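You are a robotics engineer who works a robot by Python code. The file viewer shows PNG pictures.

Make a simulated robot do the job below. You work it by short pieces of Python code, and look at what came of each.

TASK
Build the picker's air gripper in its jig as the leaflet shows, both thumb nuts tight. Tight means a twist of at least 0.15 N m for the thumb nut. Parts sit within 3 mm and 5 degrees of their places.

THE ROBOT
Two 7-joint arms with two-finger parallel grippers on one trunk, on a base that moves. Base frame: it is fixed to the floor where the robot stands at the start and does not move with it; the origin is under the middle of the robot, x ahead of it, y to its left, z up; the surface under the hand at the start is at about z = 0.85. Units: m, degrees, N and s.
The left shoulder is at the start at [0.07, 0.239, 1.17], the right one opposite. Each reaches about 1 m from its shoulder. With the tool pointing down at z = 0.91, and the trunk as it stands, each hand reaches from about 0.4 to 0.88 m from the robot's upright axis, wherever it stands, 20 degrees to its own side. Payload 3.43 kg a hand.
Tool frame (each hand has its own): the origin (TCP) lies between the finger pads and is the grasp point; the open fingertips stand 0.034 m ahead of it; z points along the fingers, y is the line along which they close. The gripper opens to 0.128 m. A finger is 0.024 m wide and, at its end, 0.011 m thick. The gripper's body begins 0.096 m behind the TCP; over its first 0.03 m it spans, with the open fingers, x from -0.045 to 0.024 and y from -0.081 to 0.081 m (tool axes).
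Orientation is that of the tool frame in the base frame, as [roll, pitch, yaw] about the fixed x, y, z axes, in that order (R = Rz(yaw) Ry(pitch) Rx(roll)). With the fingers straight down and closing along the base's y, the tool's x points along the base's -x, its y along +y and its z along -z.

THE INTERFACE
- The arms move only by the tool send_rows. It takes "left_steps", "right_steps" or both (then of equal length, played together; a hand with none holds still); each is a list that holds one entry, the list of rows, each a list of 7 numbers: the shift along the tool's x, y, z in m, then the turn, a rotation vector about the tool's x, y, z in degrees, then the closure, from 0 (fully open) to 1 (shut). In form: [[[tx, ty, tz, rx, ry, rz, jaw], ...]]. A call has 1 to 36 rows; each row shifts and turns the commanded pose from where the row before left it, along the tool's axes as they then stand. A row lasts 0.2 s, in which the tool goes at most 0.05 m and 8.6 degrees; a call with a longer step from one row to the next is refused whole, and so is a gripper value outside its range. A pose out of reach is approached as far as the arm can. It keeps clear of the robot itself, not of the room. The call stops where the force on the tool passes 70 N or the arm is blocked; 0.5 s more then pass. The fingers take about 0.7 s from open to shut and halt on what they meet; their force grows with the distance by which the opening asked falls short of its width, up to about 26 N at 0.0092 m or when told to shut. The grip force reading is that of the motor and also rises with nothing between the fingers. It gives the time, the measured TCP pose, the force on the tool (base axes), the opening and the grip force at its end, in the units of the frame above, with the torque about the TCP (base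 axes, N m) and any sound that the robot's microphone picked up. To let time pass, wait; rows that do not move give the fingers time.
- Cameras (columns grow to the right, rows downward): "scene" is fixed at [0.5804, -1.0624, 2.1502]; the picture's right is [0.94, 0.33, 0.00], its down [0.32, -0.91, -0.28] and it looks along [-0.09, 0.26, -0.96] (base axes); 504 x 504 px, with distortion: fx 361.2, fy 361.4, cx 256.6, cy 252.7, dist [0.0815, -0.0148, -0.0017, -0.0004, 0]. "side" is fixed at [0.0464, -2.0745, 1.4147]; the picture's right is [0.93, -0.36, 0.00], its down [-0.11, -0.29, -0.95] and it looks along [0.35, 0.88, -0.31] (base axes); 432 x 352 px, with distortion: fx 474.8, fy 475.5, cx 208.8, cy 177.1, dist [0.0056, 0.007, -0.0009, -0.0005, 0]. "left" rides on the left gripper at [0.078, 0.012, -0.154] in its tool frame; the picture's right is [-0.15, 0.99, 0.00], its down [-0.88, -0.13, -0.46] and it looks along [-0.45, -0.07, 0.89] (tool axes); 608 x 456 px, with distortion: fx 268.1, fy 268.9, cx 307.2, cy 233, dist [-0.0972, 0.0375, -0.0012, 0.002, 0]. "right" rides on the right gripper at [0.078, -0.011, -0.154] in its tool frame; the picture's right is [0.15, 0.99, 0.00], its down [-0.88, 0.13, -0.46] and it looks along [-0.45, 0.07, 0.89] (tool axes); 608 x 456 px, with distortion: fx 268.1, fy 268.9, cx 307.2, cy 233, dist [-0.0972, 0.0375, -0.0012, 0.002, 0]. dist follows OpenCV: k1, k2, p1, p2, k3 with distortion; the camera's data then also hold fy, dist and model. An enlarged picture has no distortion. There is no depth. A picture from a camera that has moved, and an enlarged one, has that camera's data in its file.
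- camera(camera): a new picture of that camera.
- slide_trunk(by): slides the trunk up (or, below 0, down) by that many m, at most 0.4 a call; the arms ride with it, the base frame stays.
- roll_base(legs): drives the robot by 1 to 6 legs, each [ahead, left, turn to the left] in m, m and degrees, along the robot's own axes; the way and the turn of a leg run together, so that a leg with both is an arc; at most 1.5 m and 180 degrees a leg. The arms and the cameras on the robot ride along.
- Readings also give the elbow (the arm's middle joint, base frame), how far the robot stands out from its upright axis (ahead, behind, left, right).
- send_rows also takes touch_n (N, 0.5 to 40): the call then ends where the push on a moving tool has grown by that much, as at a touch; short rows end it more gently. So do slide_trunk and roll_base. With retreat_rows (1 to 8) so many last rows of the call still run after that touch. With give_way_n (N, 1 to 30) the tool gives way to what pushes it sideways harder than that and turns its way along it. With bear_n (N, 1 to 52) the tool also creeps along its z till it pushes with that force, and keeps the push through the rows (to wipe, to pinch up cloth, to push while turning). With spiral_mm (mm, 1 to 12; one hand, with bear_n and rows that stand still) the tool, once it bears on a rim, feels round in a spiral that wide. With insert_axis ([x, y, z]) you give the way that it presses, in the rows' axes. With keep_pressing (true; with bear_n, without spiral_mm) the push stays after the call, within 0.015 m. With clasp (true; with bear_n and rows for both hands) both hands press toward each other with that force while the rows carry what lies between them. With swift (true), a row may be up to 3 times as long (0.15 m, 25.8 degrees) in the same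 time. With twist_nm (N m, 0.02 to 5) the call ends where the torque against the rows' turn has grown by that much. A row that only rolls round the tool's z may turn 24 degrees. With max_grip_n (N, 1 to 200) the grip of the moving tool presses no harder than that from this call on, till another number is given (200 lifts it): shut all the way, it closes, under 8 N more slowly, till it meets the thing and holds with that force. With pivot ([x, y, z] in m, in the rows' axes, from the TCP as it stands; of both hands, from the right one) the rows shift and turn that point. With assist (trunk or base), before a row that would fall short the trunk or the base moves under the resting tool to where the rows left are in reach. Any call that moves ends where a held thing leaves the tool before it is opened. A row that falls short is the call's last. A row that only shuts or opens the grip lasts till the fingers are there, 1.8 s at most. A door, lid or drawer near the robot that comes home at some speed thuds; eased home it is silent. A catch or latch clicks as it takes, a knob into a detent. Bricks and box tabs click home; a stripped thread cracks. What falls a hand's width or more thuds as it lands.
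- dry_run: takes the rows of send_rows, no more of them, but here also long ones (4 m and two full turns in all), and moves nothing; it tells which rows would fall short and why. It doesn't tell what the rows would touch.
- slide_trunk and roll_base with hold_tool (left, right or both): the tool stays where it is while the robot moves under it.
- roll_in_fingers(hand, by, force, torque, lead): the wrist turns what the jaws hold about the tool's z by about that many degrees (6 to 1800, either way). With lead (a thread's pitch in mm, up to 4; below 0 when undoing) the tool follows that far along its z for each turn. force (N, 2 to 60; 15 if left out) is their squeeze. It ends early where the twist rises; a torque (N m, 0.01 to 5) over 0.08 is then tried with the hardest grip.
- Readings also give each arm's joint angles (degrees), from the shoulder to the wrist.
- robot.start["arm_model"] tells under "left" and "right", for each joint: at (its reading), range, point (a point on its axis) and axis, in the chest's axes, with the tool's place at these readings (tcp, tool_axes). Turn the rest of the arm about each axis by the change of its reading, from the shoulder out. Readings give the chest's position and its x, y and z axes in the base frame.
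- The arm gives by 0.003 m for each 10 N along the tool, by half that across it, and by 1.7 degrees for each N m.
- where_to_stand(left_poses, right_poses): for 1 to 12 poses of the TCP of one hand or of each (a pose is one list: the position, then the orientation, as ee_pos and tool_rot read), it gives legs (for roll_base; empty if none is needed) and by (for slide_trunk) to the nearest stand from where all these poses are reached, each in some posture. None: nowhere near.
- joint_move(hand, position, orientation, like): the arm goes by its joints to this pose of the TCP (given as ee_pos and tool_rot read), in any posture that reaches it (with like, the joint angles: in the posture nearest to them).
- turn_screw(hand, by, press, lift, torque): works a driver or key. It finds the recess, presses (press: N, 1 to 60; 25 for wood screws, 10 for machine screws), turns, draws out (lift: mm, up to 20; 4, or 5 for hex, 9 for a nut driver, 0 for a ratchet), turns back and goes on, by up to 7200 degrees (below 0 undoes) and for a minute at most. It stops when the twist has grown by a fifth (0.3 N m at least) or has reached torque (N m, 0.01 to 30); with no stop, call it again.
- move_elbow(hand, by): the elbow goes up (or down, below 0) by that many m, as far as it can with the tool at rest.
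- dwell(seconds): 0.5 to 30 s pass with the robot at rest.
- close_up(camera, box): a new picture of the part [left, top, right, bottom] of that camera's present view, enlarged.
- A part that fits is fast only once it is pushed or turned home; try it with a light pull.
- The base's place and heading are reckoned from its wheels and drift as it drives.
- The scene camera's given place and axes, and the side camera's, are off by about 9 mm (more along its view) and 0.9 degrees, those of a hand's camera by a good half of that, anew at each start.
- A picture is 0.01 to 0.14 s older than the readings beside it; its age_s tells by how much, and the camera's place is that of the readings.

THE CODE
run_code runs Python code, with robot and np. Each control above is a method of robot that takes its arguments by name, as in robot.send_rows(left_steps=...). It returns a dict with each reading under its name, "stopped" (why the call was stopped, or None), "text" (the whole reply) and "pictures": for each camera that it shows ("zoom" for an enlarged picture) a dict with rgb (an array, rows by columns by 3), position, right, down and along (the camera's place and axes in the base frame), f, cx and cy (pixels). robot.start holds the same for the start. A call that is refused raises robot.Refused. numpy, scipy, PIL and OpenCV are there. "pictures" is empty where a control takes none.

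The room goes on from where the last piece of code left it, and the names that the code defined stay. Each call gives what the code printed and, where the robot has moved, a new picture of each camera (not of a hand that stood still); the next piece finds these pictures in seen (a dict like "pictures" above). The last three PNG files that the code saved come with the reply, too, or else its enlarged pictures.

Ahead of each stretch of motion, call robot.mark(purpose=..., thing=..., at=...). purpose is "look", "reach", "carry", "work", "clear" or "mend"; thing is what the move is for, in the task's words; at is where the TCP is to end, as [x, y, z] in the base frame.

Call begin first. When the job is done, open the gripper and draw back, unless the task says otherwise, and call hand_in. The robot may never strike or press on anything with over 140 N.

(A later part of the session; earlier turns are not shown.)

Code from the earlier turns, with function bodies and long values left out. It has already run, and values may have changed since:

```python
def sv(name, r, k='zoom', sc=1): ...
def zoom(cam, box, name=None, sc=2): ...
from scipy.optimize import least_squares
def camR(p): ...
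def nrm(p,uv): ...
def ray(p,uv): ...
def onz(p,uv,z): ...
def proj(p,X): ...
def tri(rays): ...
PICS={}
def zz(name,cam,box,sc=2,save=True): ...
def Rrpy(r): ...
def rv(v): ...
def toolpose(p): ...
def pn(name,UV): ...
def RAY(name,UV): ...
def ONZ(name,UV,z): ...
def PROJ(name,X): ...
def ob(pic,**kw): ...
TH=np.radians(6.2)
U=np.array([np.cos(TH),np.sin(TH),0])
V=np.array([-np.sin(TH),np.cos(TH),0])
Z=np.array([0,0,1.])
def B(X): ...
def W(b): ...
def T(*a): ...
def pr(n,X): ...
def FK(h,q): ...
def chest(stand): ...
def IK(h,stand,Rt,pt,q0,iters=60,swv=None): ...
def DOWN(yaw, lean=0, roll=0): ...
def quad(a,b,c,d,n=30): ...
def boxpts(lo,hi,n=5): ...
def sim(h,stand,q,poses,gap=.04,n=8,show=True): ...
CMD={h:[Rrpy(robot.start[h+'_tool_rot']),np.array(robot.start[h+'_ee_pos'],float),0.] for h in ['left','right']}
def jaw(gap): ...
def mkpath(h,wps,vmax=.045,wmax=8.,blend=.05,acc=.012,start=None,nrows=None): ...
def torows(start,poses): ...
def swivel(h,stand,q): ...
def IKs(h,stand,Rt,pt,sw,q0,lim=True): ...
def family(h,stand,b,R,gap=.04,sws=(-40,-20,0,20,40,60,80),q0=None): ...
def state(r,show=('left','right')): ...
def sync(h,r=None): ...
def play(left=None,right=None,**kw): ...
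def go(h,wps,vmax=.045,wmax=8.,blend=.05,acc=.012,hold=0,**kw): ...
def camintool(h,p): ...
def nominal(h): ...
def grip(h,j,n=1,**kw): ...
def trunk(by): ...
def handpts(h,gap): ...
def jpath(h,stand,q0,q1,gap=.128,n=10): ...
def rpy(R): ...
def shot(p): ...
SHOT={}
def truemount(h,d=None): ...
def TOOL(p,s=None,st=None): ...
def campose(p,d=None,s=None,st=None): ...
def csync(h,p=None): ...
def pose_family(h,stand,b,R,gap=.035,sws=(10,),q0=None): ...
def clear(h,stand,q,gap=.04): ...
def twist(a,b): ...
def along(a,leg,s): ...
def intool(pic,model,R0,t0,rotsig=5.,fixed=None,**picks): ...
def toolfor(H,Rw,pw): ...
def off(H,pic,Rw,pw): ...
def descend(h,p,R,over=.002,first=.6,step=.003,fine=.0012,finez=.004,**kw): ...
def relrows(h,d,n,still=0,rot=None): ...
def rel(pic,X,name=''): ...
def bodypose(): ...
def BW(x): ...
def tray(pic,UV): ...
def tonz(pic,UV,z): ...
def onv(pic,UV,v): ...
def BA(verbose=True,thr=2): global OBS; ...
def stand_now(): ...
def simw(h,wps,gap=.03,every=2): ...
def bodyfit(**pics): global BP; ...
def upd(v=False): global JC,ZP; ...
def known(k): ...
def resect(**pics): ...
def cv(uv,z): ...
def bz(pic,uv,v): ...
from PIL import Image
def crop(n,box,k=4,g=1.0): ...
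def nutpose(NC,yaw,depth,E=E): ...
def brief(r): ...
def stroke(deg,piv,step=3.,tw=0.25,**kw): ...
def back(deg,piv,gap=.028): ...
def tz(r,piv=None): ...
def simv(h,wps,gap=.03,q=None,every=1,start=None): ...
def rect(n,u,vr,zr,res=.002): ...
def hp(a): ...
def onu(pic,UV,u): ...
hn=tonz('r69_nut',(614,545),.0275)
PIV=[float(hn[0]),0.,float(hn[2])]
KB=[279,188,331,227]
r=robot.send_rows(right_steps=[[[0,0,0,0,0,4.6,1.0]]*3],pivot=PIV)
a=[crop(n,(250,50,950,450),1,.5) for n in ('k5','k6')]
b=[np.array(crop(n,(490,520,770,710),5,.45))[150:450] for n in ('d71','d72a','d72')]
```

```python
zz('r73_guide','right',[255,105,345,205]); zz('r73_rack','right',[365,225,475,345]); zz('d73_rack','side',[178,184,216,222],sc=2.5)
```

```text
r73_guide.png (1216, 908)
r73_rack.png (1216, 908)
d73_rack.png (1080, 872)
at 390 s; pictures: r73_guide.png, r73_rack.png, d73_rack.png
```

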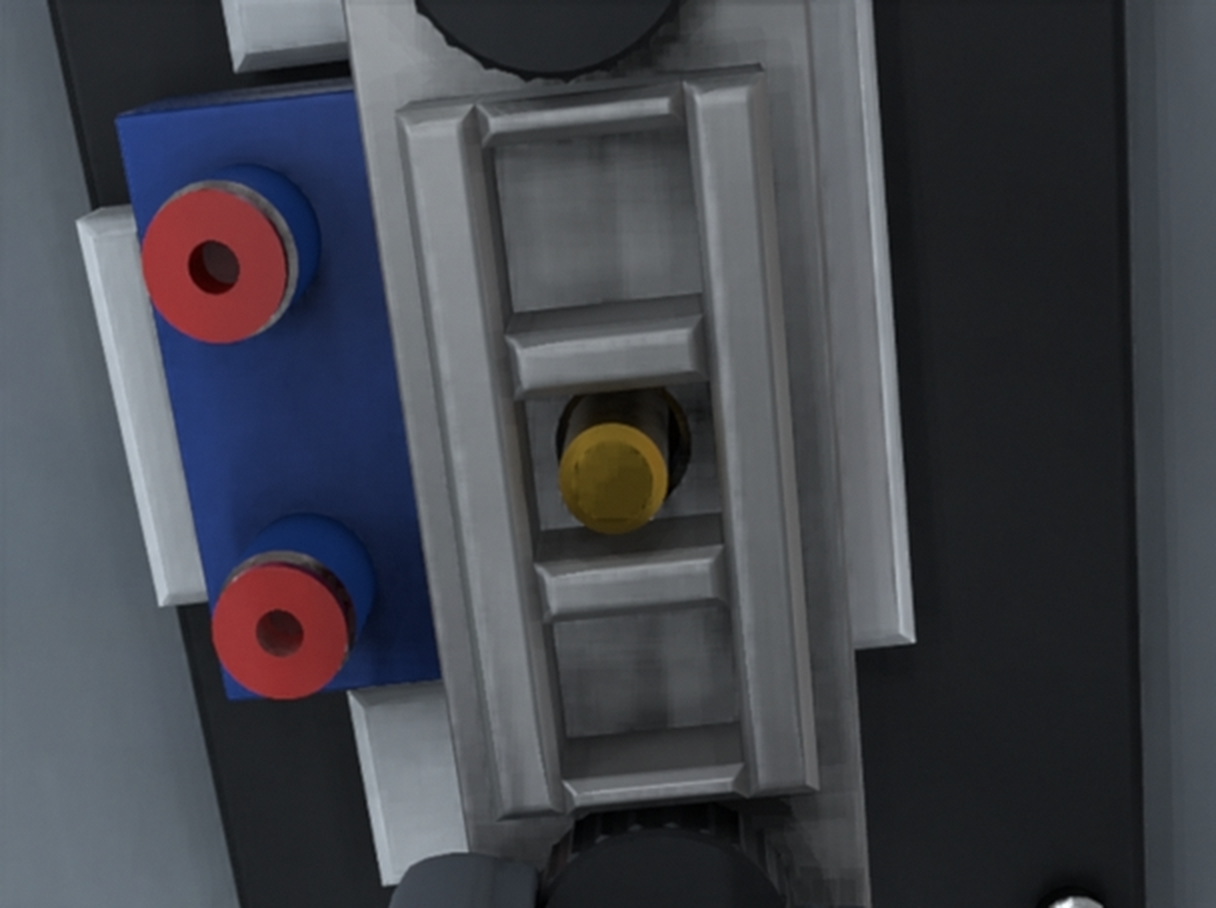

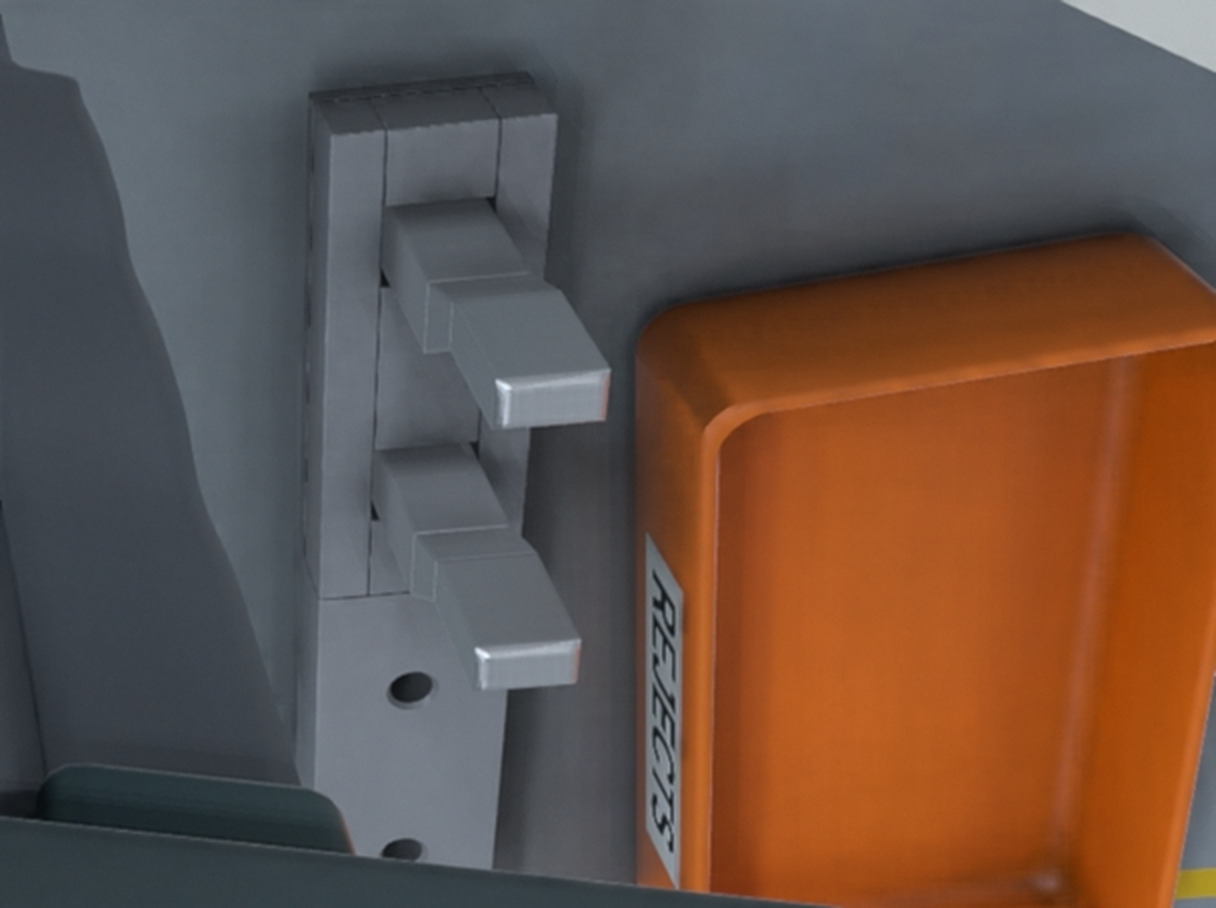

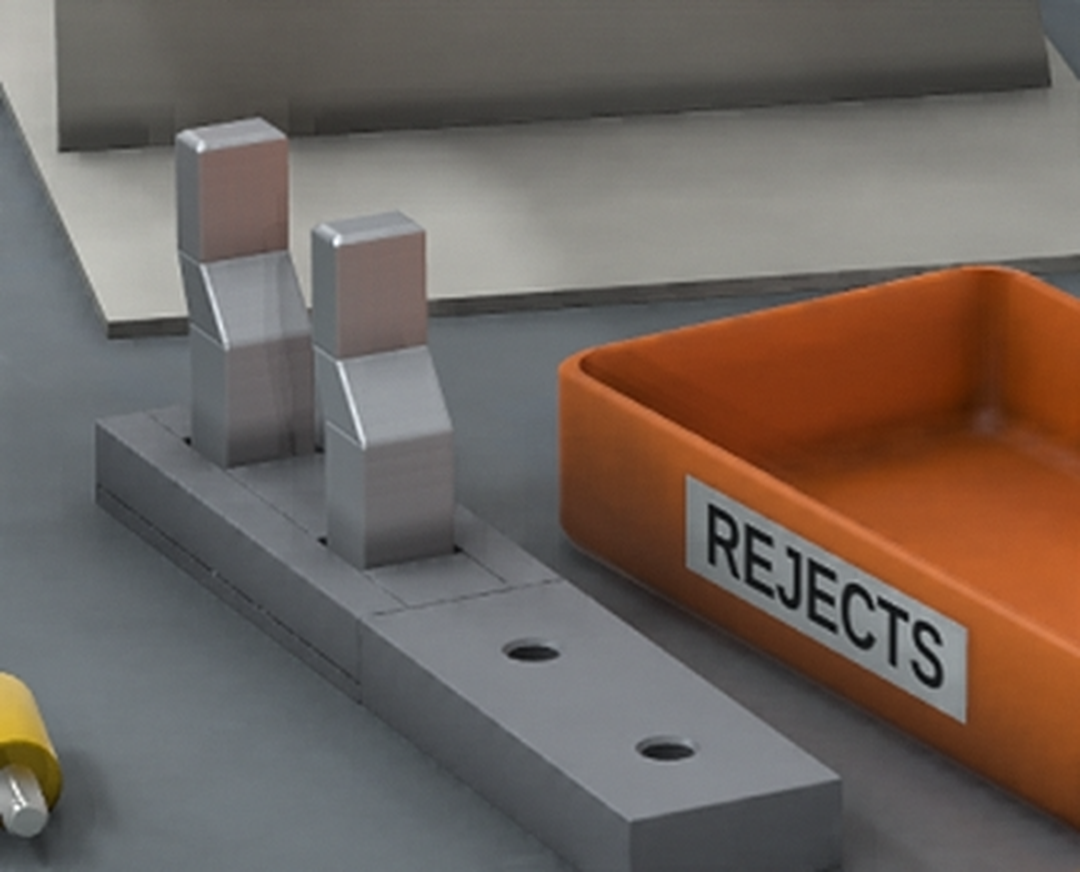

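```python
bodyfit(d72=dict(F_L=(96,680),F_R=(207,776),bTBR=(857,776),bTFL=(122,526)),r64_wide=dict(stL=(632,333),F_L=(420,443),F_R=(402,620)))
resect(r73_guide=dict(F_L=(213,266),F_R=(279,632),bPL=(117,119),bPR=(227,698)))
def bb(pic,uv,z): return ((ONZ(pic,uv,BP[1][2]+z/1000)-BP[1])@BP[0]*1000).round(1)
print('L',[bb('r73_guide',p,62.2) for p in [(483,148),(683,123),(702,315),(506,335)]])
print('R',[bb('r73_guide',p,62.2) for p in [(545,622),(727,603),(745,765),(565,783)]])
print('outer',[bb('r73_guide',p,62.2) for p in [(397,112),(762,76),(818,793),(498,817)]])
print('floor',[[bb('r73_guide',p,z) for p in [(512,313),(701,294),(566,738),(738,722)]] for z in (50.8,52)])
def jawpt(x,k):
    u0,v0,yw,w,tb,tt,of,z0,z1,z2,z3=x; lev,su,sv_=k
    y=(sv_*tb/2 if lev<2 else of+sv_*tt/2); z=(z0,z1,z2,z3)[lev]
    return W((u0,v0,z))+rv(Z*(TH+yw))@np.array([su*w/2,y,0])
J2={'d73_rack':{(3,-1,1):(312,233),(3,-1,-1):(335,247),(3,1,-1):(426,231),(2,-1,-1):(339,358),(2,1,-1):(428,346),(2,-1,1):(315,345),(1,-1,-1):(365,446),(1,1,-1):(452,431),(1,-1,1):(327,421),(0,-1,-1):(365,568),(0,1,-1):(455,552),(0,-1,1):(329,543)},
 'r73_rack':{(3,-1,1):(474,649),(3,1,1):(581,639),(3,1,-1):(578,682),(3,-1,-1):(478,689),(2,-1,1):(437,562),(2,1,1):(533,552),(2,-1,-1):(435,600),(1,-1,1):(416,535),(1,1,1):(508,526),(1,-1,-1):(411,594),(0,-1,1):(378,451),(0,1,1):(469,443)}}
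J1={'d73_rack':{(3,-1,1):(177,139),(3,-1,-1):(199,153),(3,1,-1):(288,138),(2,-1,-1):(202,262),(2,1,-1):(290,250),(2,-1,1):(180,250),(1,-1,-1):(227,348),(1,-1,1):(191,325),(0,-1,-1):(229,467),(0,-1,1):(193,443)},
 'r73_rack':{(3,-1,1):(495,380),(3,1,1):(610,369),(3,1,-1):(607,420),(3,-1,-1):(497,428),(2,-1,1):(452,303),(2,-1,-1):(450,351),(1,-1,1):(430,282),(1,1,1):(529,273),(1,-1,-1):(424,352),(0,-1,1):(388,207),(0,1,1):(487,199)}}
JW={}
for nm,O,v0 in (('J2',J2,-.778),('J1',J1,-.733)):
    f=lambda x:np.concatenate([PROJ(pc,jawpt(x,k))-uv for pc,d in O.items() for k,uv in d.items()])
    s=least_squares(f,[.4496,v0,0,.014,.01,.006,.005,.862,.88,.89,.908],x_scale=.001,loss='soft_l1',f_scale=2); JW[nm]=s.x
    print(nm,(s.x*1000).round(2),'yaw',np.degrees(s.x[2]).round(2),'rms',np.sqrt(np.mean(s.fun**2)).round(2))
print('rack base',B(onu('d73_rack',(359,678),.4496-.016)),B(onu('d73_rack',(359,700),.4496-.016)),B(onu('d73_rack',(359,617),.4496-.016)))
```

```text
body rel jig mm [ 0.44 -0.42  0.08] yaw -0.46 rms 0.88
resect [ 0.5 -0.9  0.2] [ 0.03 -0.04  0.12] rms 0.52 max 1.3
L [array([-6.3, 23.1, 62.2]), array([ 7.9, 23.2, 62.2]), array([ 8. , 10.3, 62.2]), array([-6.4, 10.4, 62.2])]
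R [array([ -6.3, -10.9,  62.2]), array([  7.8, -10.9,  62.2]), array([  8.1, -23.9,  62.2]), array([ -6.3, -23.9,  62.2])]
outer [array([-12. ,  26. ,  62.2]), array([13.7, 25.7, 62.2]), array([ 13.7, -26.8,  62.2]), array([-12. , -26.2,  62.2])]
floor [[array([-6.7, 10.4, 50.8]), array([ 8. , 10.3, 50.8]), array([ -6.7, -23.8,  50.8]), array([  7.8, -23.9,  50.8])], [array([-6.6, 10.5, 52. ]), array([ 8. , 10.4, 52. ]), array([ -6.6, -23.4,  52. ]), array([  7.8, -23.5,  52. ])]]
J2 [ 450.13 -781.41  -18.48   13.98   11.61    7.47    5.61  861.41  879.96  890.02  907.06] yaw -1.06 rms 3.24
J1 [ 450.23 -736.5   -14.3    14.3    12.      7.62    5.53  861.44  880.05  890.21  906.97] yaw -0.82 rms 3.22
rack base [ 0.4336 -0.8041  0.8528] [ 0.4336 -0.804   0.8495] [ 0.4336 -0.8044  0.862 ]
at 390 s; pictures: none, as the robot has not moved
```

```python
Rt,pt=csync('right','r73_guide'); CMD['right'][2]=1.0
TJ2=W((0.4502,-0.7755,0.908)); TJ1=W((0.4502,-0.7305,0.908))
wps=[(pt+Z*0.04,None,None),(np.r_[TJ2[:2],0.99],DOWN(-180),jaw(.02)),(TJ2+Z*0.02,None,None)]
q=simw('right',wps,.02)
ps=mkpath('right',wps); d=robot.dry_run(right_steps=[torows(CMD['right'],ps)]); print(d['text'][:300])
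for sw in (-30,-15,0):
    qq,e=IKs('right',stand_now(),DOWN(-180),TJ2+Z*.02,sw,q); print(sw,qq.round(0),clear('right',stand_now(),qq,.02))
```

```text
model offset [1.5 3.5 4.2]
16 rows; worst ('hand-ESC', 0.045, array([ 0.435, -0.755,  0.991])) err 0.000 end [  50.   44.  -67.  110. -119.   93.  102.] [ 0.49 -1.11  1.16] {'hand-ESC': 0.059, 'upper-AG': 0.077, 'fore-AG': 0.082}
every row is in reach
-30 [  38.   39.  -50.  110. -126.  103.   95.] ({'hand-ESC': 0.059, 'upper-AG': 0.08, 'fore-AG': 0.085}, array([ 0.4547, -1.1083,  1.104 ]))
-15 [  51.   44.  -69.  110. -118.   92.  102.] ({'hand-ESC': 0.059, 'upper-AG': 0.076, 'fore-AG': 0.081}, array([ 0.4949, -1.1107,  1.1675]))
0 [  66.   46.  -90.  110. -112.   80.  108.] ({'hand-ESC': 0.059, 'upper-AG': 0.093, 'fore-AG': 0.098}, array([ 0.5239, -1.0977,  1.2357]))
at 390 s; pictures: scene, side
```

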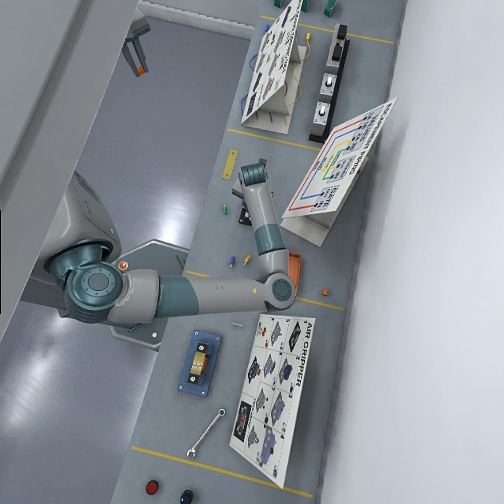

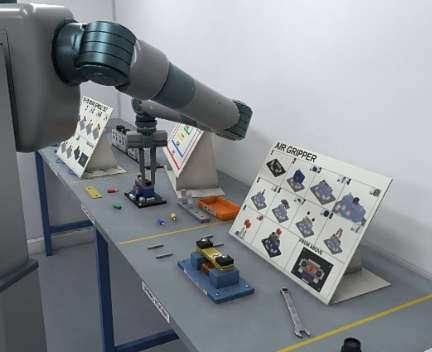

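```python
robot.mark(purpose='clear',thing='second thumb nut',at=[float(x) for x in pt+Z*0.04])
r=grip('right',jaw(.029))
robot.mark(purpose='reach',thing='jaw',at=[float(x) for x in TJ2+Z*0.02])
wps=[(pt+Z*0.045,None,None),(np.r_[TJ2[:2],0.99],DOWN(-180.5),jaw(.022)),(TJ2+Z*0.021,None,None)]
r=go('right',wps,blend=.025,acc=.009,hold=2)
zz('r74_jaw','right',[240,150,360,240]); zz('d74','side',[178,184,206,212],sc=2.5)
```

```text
t 390.5 stopped: None | chest [0.0061, -0.9546, 1.3631]
  extra {"right joints allow a turn about the tool's z of": [140.0, -220.0]}
  right uv [ 0.3532 -0.651   0.9519] -cmd mm [-4.5  1.1 -1.5] rot-cmd [-0.16  0.21 -0.66] gap 0.0291 grip 0.1 F [-0.3  0.8 -0.4] T [0.02, -0.01, -0.02]
     q [61.1, 25.9, -78.7, 105.4, -115.5, 94.6, 43.3] elbow [ 0.481 -0.963  1.178] sw -17
t 394.7 stopped: None | chest [0.0065, -0.9539, 1.3635]
  extra {"right joints allow a turn about the tool's z of": [80.0, -290.0]}
  right uv [ 0.4447 -0.7761  0.9276] -cmd mm [-5.5 -0.6 -1.4] rot-cmd [-0.   0.  -0.6] gap 0.0222 grip 0.0 F [1.2 0.3 0.1] T [-0.01, -0.01, -0.05]
     q [48.5, 43.1, -65.6, 111.3, -119.5, 94.5, 103.4] elbow [ 0.487 -1.113  1.152] sw -18
r74_jaw.png (1216, 908)
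d74.png (1080, 872)
at 395 s; pictures: scene, right, side, r74_jaw.png, d74.png
```

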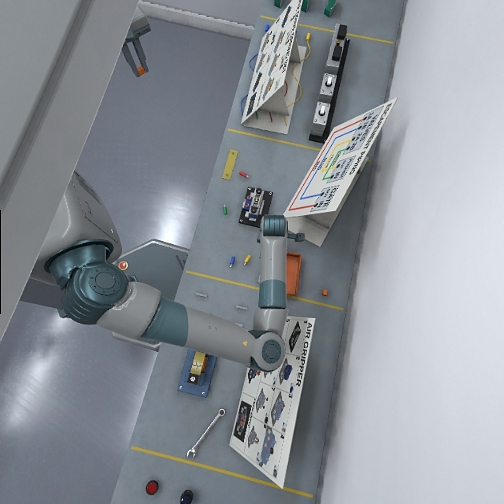

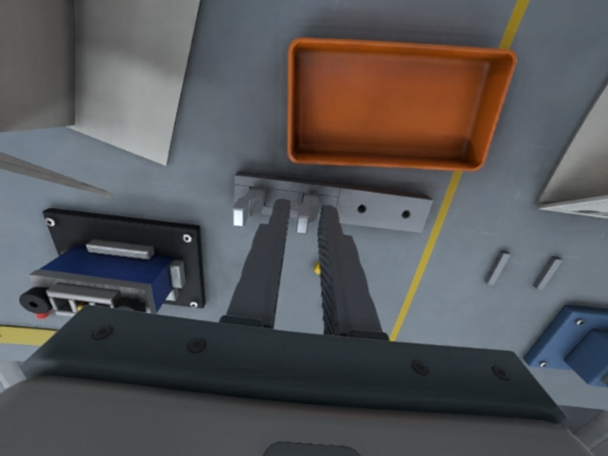

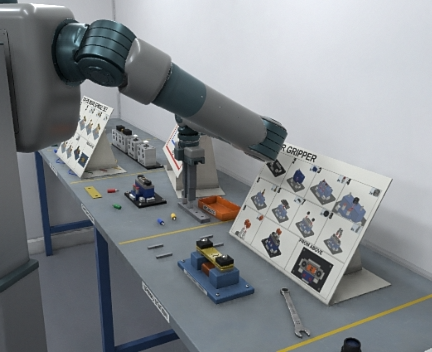

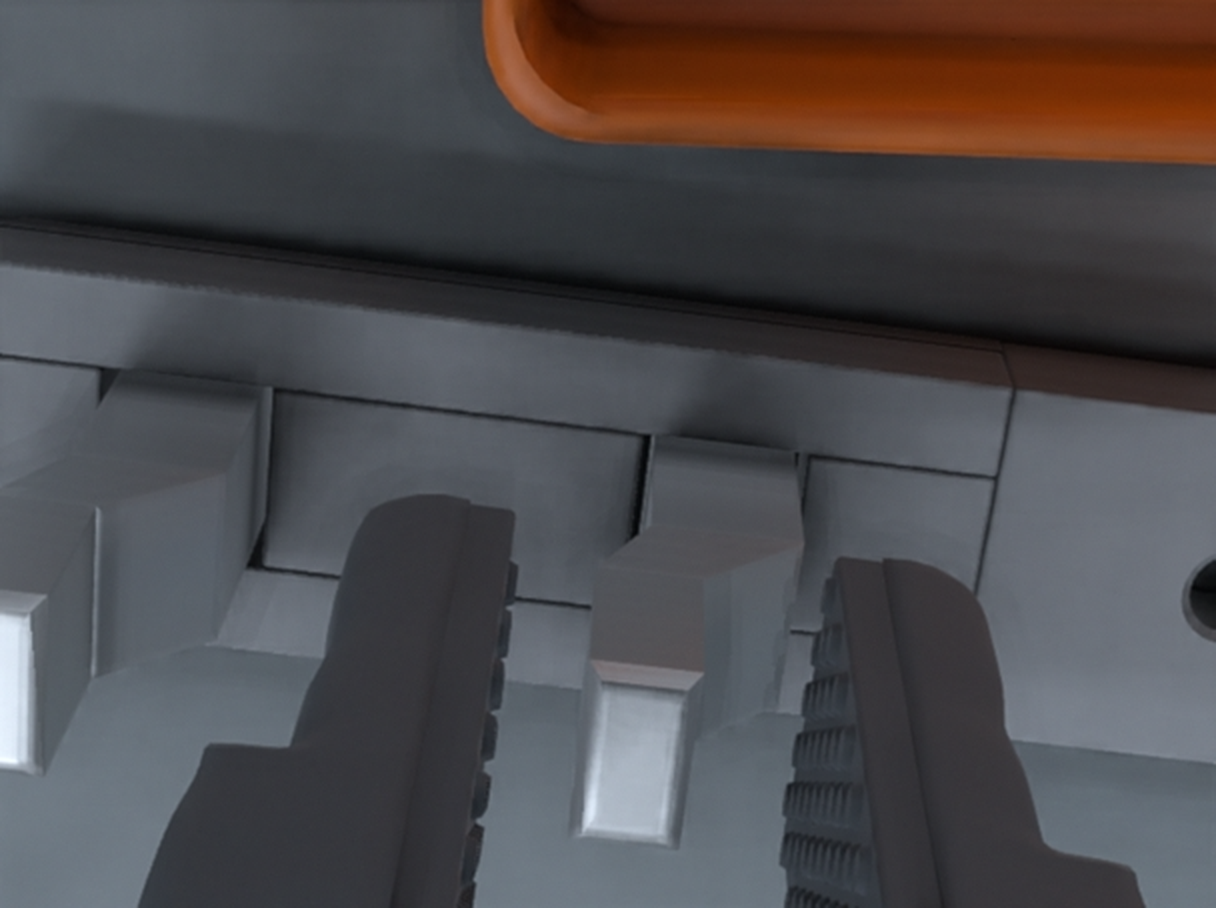

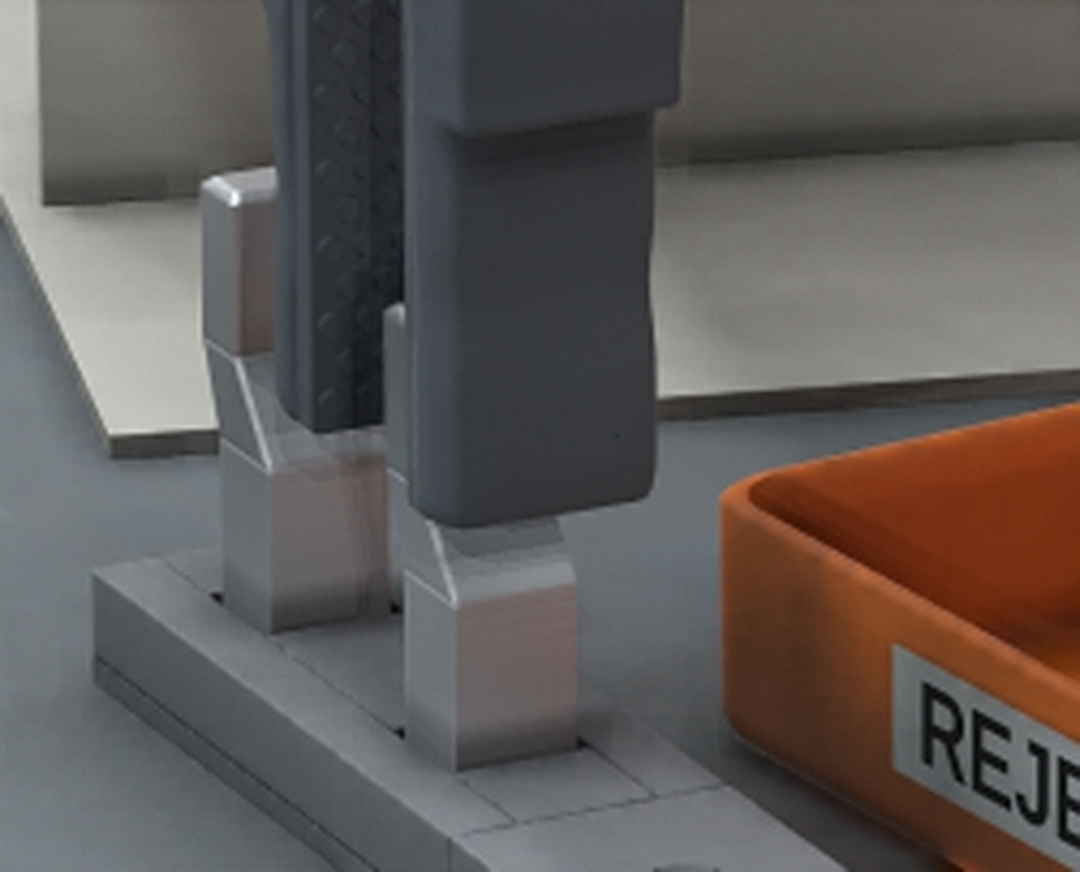

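```python
J2['r74_jaw']={(3,1,1):(591,660),(3,1,-1):(704,674),(2,1,1):(598,566),(2,1,-1):(704,577),(1,1,1):(645,527),(1,1,-1):(803,543),(0,1,1):(655,436),(0,1,-1):(797,451),(2,-1,-1):(695,741),(1,-1,-1):(778,708)}
J2['d74']={(3,-1,1):(384,313),(2,-1,1):(390,473),(1,-1,-1):(455,603),(1,1,-1):(577,582),(1,-1,1):(405,569),(0,-1,-1):(458,769),(0,1,-1):(579,747),(0,-1,1):(406,736)}
def f(x):
    out=[]
    for pc,d in J2.items():
        dx={'r73_rack':x[11:14],'r74_jaw':x[14:17]}.get(pc,np.zeros(3))
        for k,uv in d.items(): out+=list(PROJ(pc,jawpt(x[:11],k)+dx)-uv)
    return np.r_[out,x[11:]/.0007]
s=least_squares(f,np.r_[JW['J2'],np.zeros(6)],x_scale=.001,loss='soft_l1',f_scale=2); xj=s.x[:11]
print((s.x*1000).round(2),'yaw',np.degrees(xj[2]).round(2),'rms',np.sqrt(np.mean(s.fun[:-6]**2)).round(2))
SHOT[shot(PICS['r74_jaw'])]=np.r_[-s.x[14:17],0,0,0]
tipc=(jawpt(xj,(3,1,1))+jawpt(xj,(3,-1,-1)))/2
rel('r74_jaw',tipc,'tip')
```

```text
[ 450.13 -780.18   11.84   13.85   11.86    7.73    5.64  861.02  879.5   889.16  906.33    0.27   -0.34    1.85    0.4     0.82    2.71] yaw 0.68 rms 2.68
tip minus tool, uv mm [  2.21   1.2  -15.47] tool tilt [ -0.1   -0.02 178.84]
at 395 s; pictures: none, as the robot has not moved
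```

```python
Rt,pt=csync('right','r74_jaw')
r=play(right=relrows('right',W((0.0014,0.0009,0)),1,still=1,rot=Z*1.1))
r=grip('right',1.0,max_grip_n=7)
zz('r75_jaw','right',[240,150,360,240]); zz('d75','side',[178,184,206,212],sc=2.5)
```

```text
t 395.2 stopped: None | chest [0.0065, -0.9539, 1.363]
  extra {"right joints allow a turn about the tool's z of": [80.0, -280.0]}
  right uv [ 0.4449 -0.7749  0.9272] -cmd mm [-4.3 -0.   5.4] rot-cmd [-0.22  0.07  0.05] gap 0.0222 grip 0.0 F [-0.2 -0.5  0.6] T [-0.03, 0.02, -0.05]
     q [49.4, 43.3, -66.6, 111.2, -119.0, 94.0, 102.7] elbow [ 0.491 -1.114  1.159] sw -17
t 396.8 stopped: None | chest [0.0065, -0.9539, 1.363]
  extra {"right joints allow a turn about the tool's z of": [80.0, -280.0]}
  right uv [ 0.4447 -0.775   0.927 ] -cmd mm [-4.5 -0.1  5.2] rot-cmd [-0.32  0.07  0.05] gap 0.0071 grip 11.0 F [-0.4  0.7 -0.2] T [0.0, 0.0, 0.03]
     q [49.5, 43.2, -66.7, 111.0, -118.8, 94.1, 102.7] elbow [ 0.489 -1.113  1.159] sw -17
r75_jaw.png (1216, 908)
d75.png (1080, 872)
at 397 s; pictures: scene, right, side, r75_jaw.png, d75.png
```

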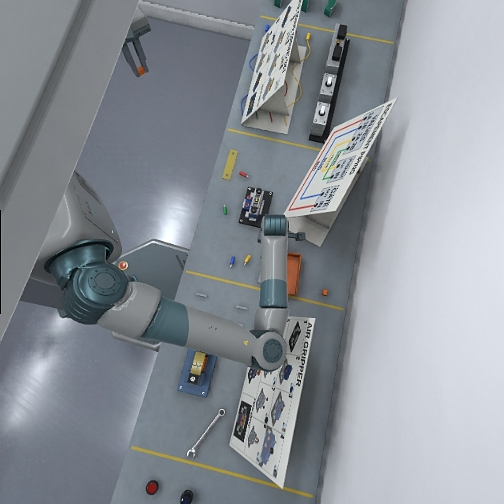

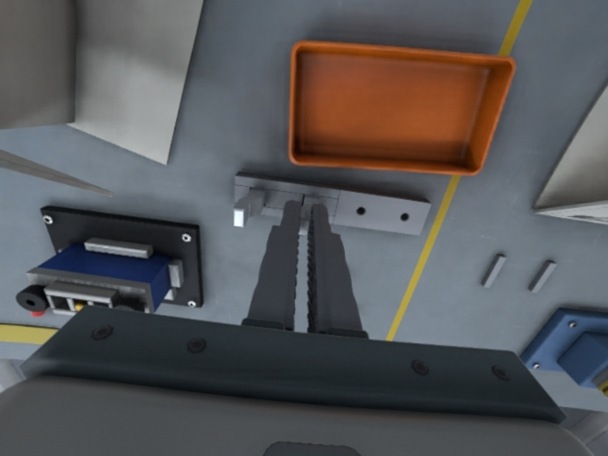

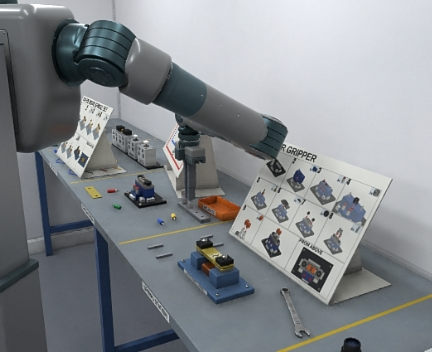

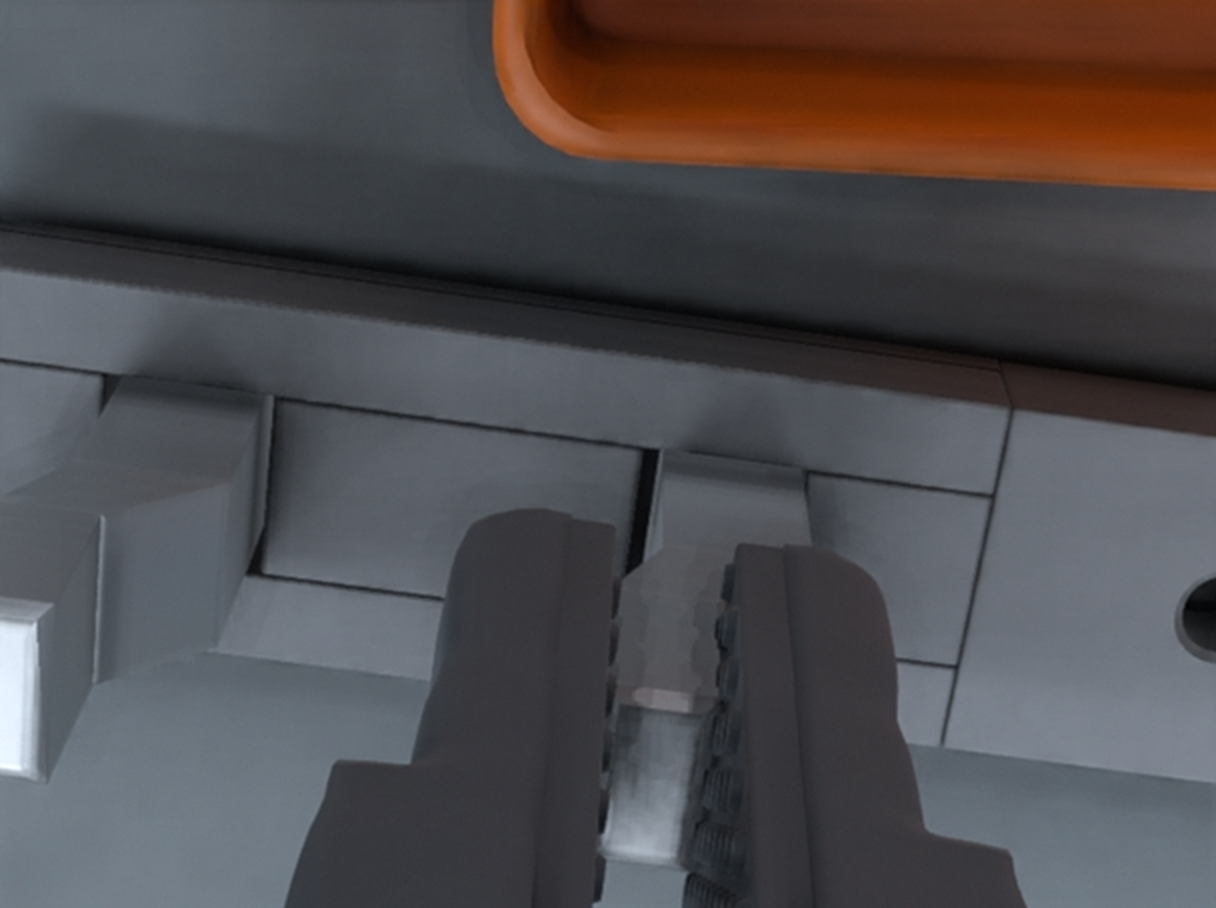

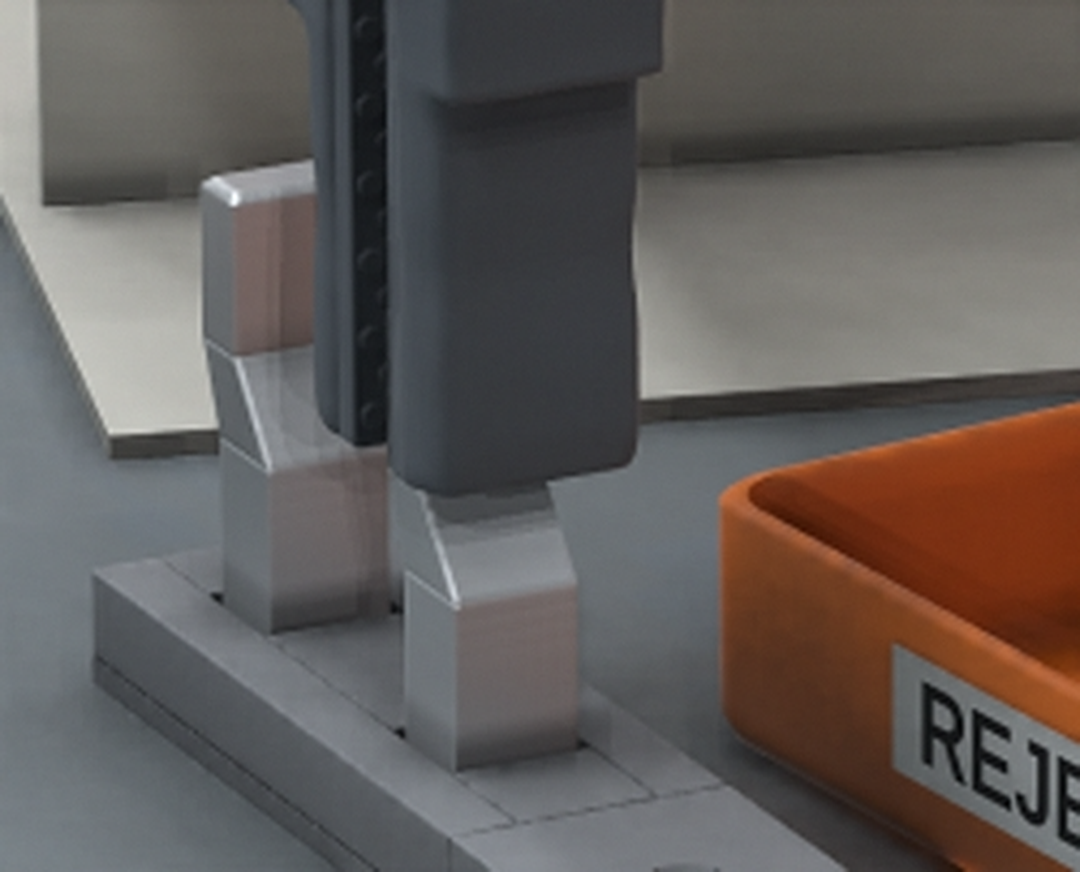

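```python
tipv=xj[1]+xj[6]
ft=onv('d75',(356,444),tipv+.0037); print('tip corner',(B(ft)*1000).round(1))
z3=0.034-(xj[10]-ft[2]); print('level 3 tool z',z3)
a,b=tonz('r75_jaw',(632,688),z3),tonz('r75_jaw',(697,696),z3); print(a*1000,b*1000)
z0=z3+xj[10]-xj[7]
a,b=tonz('r75_jaw',(662,451),z0),tonz('r75_jaw',(804,468),z0); print('rack level front edge',a*1000,b*1000,(a+b)*500)
z1=z3+xj[10]-xj[8]; print(tonz('r75_jaw',(661,546),z1)*1000)
Rt,pt=csync('right','r75_jaw'); print(B(pt))
```

```text
tip corner [ 439.4 -770.8  892.7]
level 3 tool z 0.020340861386244663
[ 5.1435 -2.1277 20.3409] [ 5.2119  2.4539 20.3409]
rack level front edge [ 6.8979 -0.6251 65.6497] [ 7.1901 11.5069 65.6497] [ 7.044   5.4409 65.6497]
[ 5.5448 -0.3607 47.1704]
[ 0.4502 -0.7758  0.9268]
at 397 s; pictures: none, as the robot has not moved
```

```python
HJ=np.array([-0.0013,0.0055,0.074])
YB=np.degrees(np.arctan2((BP[0][:,0])@V,(BP[0][:,0])@U)); print('body yaw',YB)
Rh=DOWN(YB); PL=BW((0.8,16.75,63.2)); ph=PL+Z*0.007-Rh@HJ
robot.mark(purpose='carry',thing='jaw',at=[float(x) for x in ph-Z*0.019])
mid=(pt+ph)/2
wps=[(np.r_[pt[:2],0.975],None,None),(W((0.435,-0.745,1.03)),DOWN(-150),None),(W((0.39,-0.66,1.035)),DOWN(-70),None),(np.r_[ph[:2],1.03],Rh,None),(ph,None,None)]
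simw('right',wps,.008)
ps=mkpath('right',wps,blend=.025,acc=.009,wmax=8.4); print(len(ps))
d=robot.dry_run(right_steps=[torows(CMD['right'],ps)]); print(d['text'][:300])
r=play(right=ps+[ps[-1]]*2,max_grip_n=14)
zz('r76_jaw','right',[214,130,394,265]); zz('d76','side',[131,169,151,185],sc=2.5)
```

```text
body yaw -0.46125391723785675
model offset [-2.8  2.9  4. ]
28 rows; worst ('hand-ESC', 0.046, array([ 0.442, -0.759,  1.005])) err 0.000 end [  72.   21.  -85.   98. -106.   91.  -62.] [ 0.49 -0.91  1.24] {'hand-ESC': 0.109, 'upper-AG': 0.142, 'fore-ESC': 0.146}
28
every row is in reach
t 402.9 stopped: None | chest [0.0057, -0.953, 1.3637]
  extra {"right joints allow a turn about the tool's z of": [240.0, -110.0]}
  right uv [ 0.3531 -0.5944  1.0054] -cmd mm [-6.5  0.5  1.1] rot-cmd [ 0.1  -0.3  -0.24] gap 0.0072 grip 22.1 F [-0.2 -0.2 -0.1] T [-0.01, 0.01, -0.02]
     q [72.6, 20.4, -84.6, 98.6, -106.7, 91.4, -60.4] elbow [ 0.486 -0.911  1.245] sw -10
r76_jaw.png (1216, 908)
d76.png (1080, 872)
at 403 s; pictures: scene, right, side, r76_jaw.png, d76.png
```

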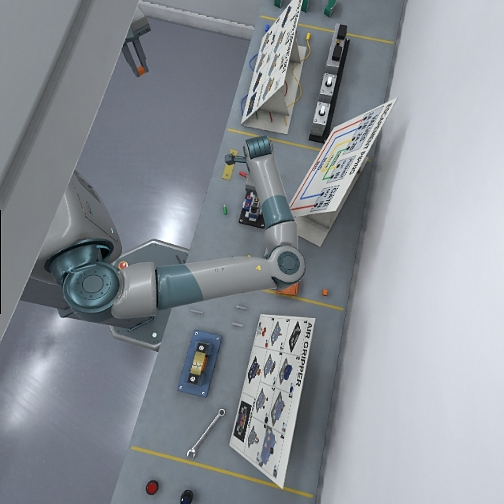

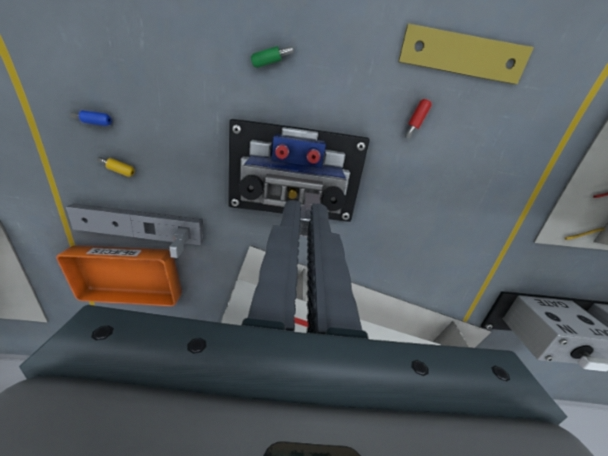

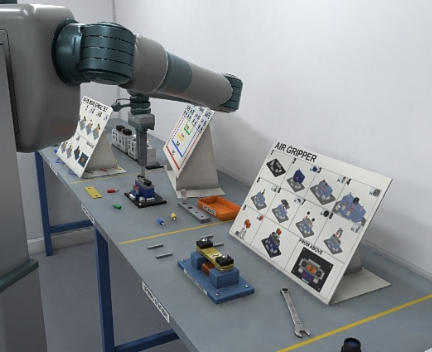

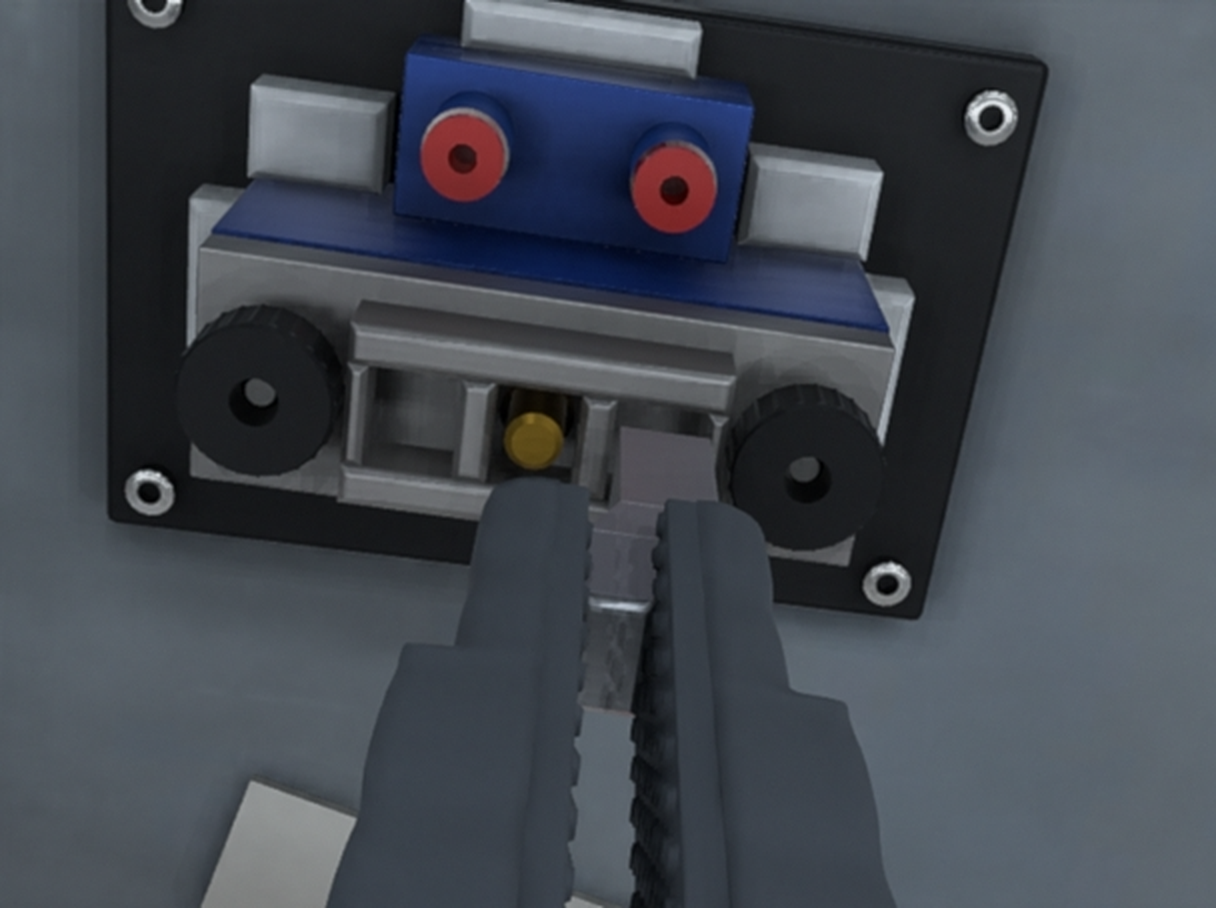

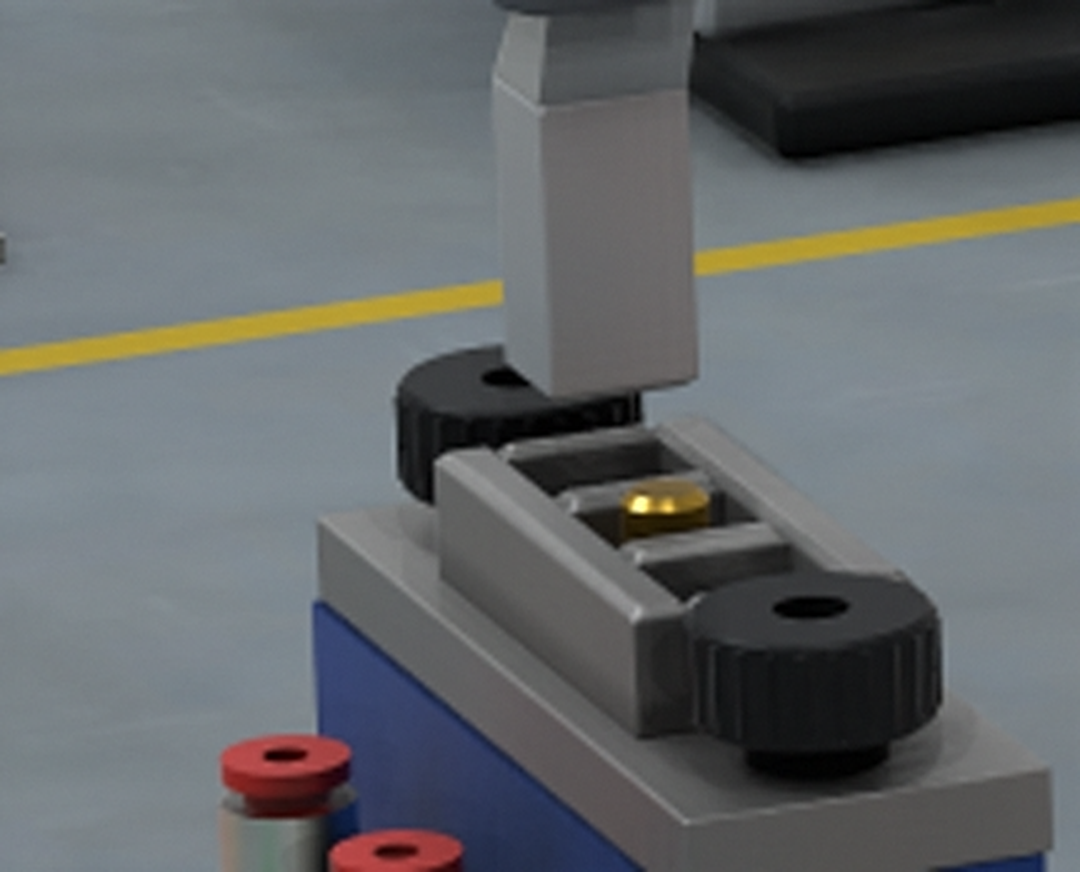

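```python
resect(r76_jaw=dict(jFL=(990,117),jBL=(887,583),jBR=(149,492),F_R=(462,158),F_L=(674,190),bTFR=(212,232),bTFL=(890,332),bPL=(752,106),bPR=(407,55)))
def tb(*a):
    X,e=T(*a); return ((X-BP[1])@BP[0]*1000).round(2),np.round(e,1)
print('bot -u-v',tb('r76_jaw',(620,426),'d76',(553,400)))
print('bot -u+v',tb('r76_jaw',(712,438),'d76',(506,363)))
print('lev1 -u-v',tb('r76_jaw',(617,502),'d76',(542,108)))
print('guide corner +v -u',tb('r76_jaw',(735,380),'d76',(437,464)),' -v -u',tb('r76_jaw',(353,324),'d76',(637,617)))
print('+u-v',bz('d76',(697,379),10.9),bz('d76',(553,400),10.9),bz('d76',(688,90),10.9),bz('d76',(542,108),10.9))
print('pocket',[bb('r76_jaw',p,62.2) for p in [(617,403),(709,414)]],[bb('r76_jaw',p,62.2) for p in [(369,366),(465,381),(457,479),(361,466)]])
rel('r76_jaw',PL,'pocket')
```

```text
resect [-0.2 -1.4 -0.5] [ 0.37 -0.04  0.1 ] rms 1.27 max 3.2
bot -u-v (array([-6.13, 10.92, 71.31]), array([0., 0.]))
bot -u+v (array([-6.2 , 23.21, 71.37]), array([0.1, 0.1]))
lev1 -u-v (array([-6.07, 10.51, 98.52]), array([0., 0.]))
guide corner +v -u (array([-11.89,  25.98,  62.03]), array([0.2, 0.2]))  -v -u (array([-12.06, -25.92,  62.47]), array([0.1, 0.1]))
+u-v [ 7.5 11.  71.3] [-6.1 10.9 71.3] [ 7.8 11.  98.2] [-5.9 10.9 98.4]
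pocket [array([-6.2, 10.5, 62.2]), array([-6.5, 23.2, 62.2])] [array([ -6.6, -23.4,  62.2]), array([ -6.3, -10.3,  62.2]), array([  7.9, -10. ,  62.2]), array([  7.9, -23.4,  62.2])]
pocket minus tool, uv mm [  1.18   6.19 -81.39] tool tilt [ 0.55 -0.17 -0.58]
at 403 s; pictures: none, as the robot has not moved
```

```python
Rt,pt=csync('right','r76_jaw')
foot=pt+Rt@HJ; Rn=rv(-U*np.radians(.6))@Rt; p1=foot+W((0,-0.0003,0))-Rn@HJ
zs=[.003,.0055,.007,.008,.009,.010,.0115,.014,.017,.019,.0205,.0215,.0225,.0235]
r=play(right=[[Rn,p1-Z*z,1.0] for z in zs],touch_n=4)
zz('r77_jaw','right',[214,130,394,265]); zz('d77','side',[131,169,151,185],sc=2.5)
```

```text
t 406.4 stopped: stopped in row 14 (right hand): the force on the tool changed by as much as was asked; the commanded pose now lies on the row's line, as far along as the tool got | chest [0.0055, -0.9532, 1.3636]
  extra {"right joints allow a turn about the tool's z of": [240.0, -110.0], 'stopped in row 14 (right hand)': "the force on the tool changed by as much as was asked; the commanded pose now lies on the row's line, as far along as the tool got"}
  right uv [ 0.3522 -0.5932  0.9854] -cmd mm [-7.6  1.9  4.1] rot-cmd [-0.55  0.08 -0.02] gap 0.0072 grip 21.4 F [-0.9 -0.9  0.3] T [-0.03, 0.09, 0.02]
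     q [71.4, 19.8, -85.6, 96.7, -107.6, 90.4, -61.3] elbow [ 0.484 -0.906  1.234] sw -10
time: 406.4
left_ee_pos: [-0.0271, -0.3922, 1.2047]
left_tool_rot: [180.0, -0.2, -35.2]
left_force: [-0.3, -0.6, 0.8]
left_ft_torque: [-0.04, 0.01, -0.01]
left_finger_gap: 0.0194
left_gripper_force: 5.8
left_joint angles: [98.8, 79.1, -84.1, 133.6, -78.9, 99.1, -27.9]
left_elbow: [-0.3616, -0.3868, 1.3863]
right_ee_pos: [0.4142, -0.5517, 0.9854]
right_tool_rot: [-179.4, 0.1, -174.4]
right_force: [-0.8, -1.0, 0.3]
right_ft_torque: [-0.03, 0.09, 0.02]
right_finger_gap: 0.0072
right_gripper_force: 21.4
right_joint angles: [71.4, 19.8, -85.6, 96.7, -107.6, 90.4, -61.3]
right_elbow: [0.5792, -0.848
r77_jaw.png (1216, 908)
d77.png (1080, 872)
at 406 s; pictures: scene, right, side, r77_jaw.png, d77.png
```

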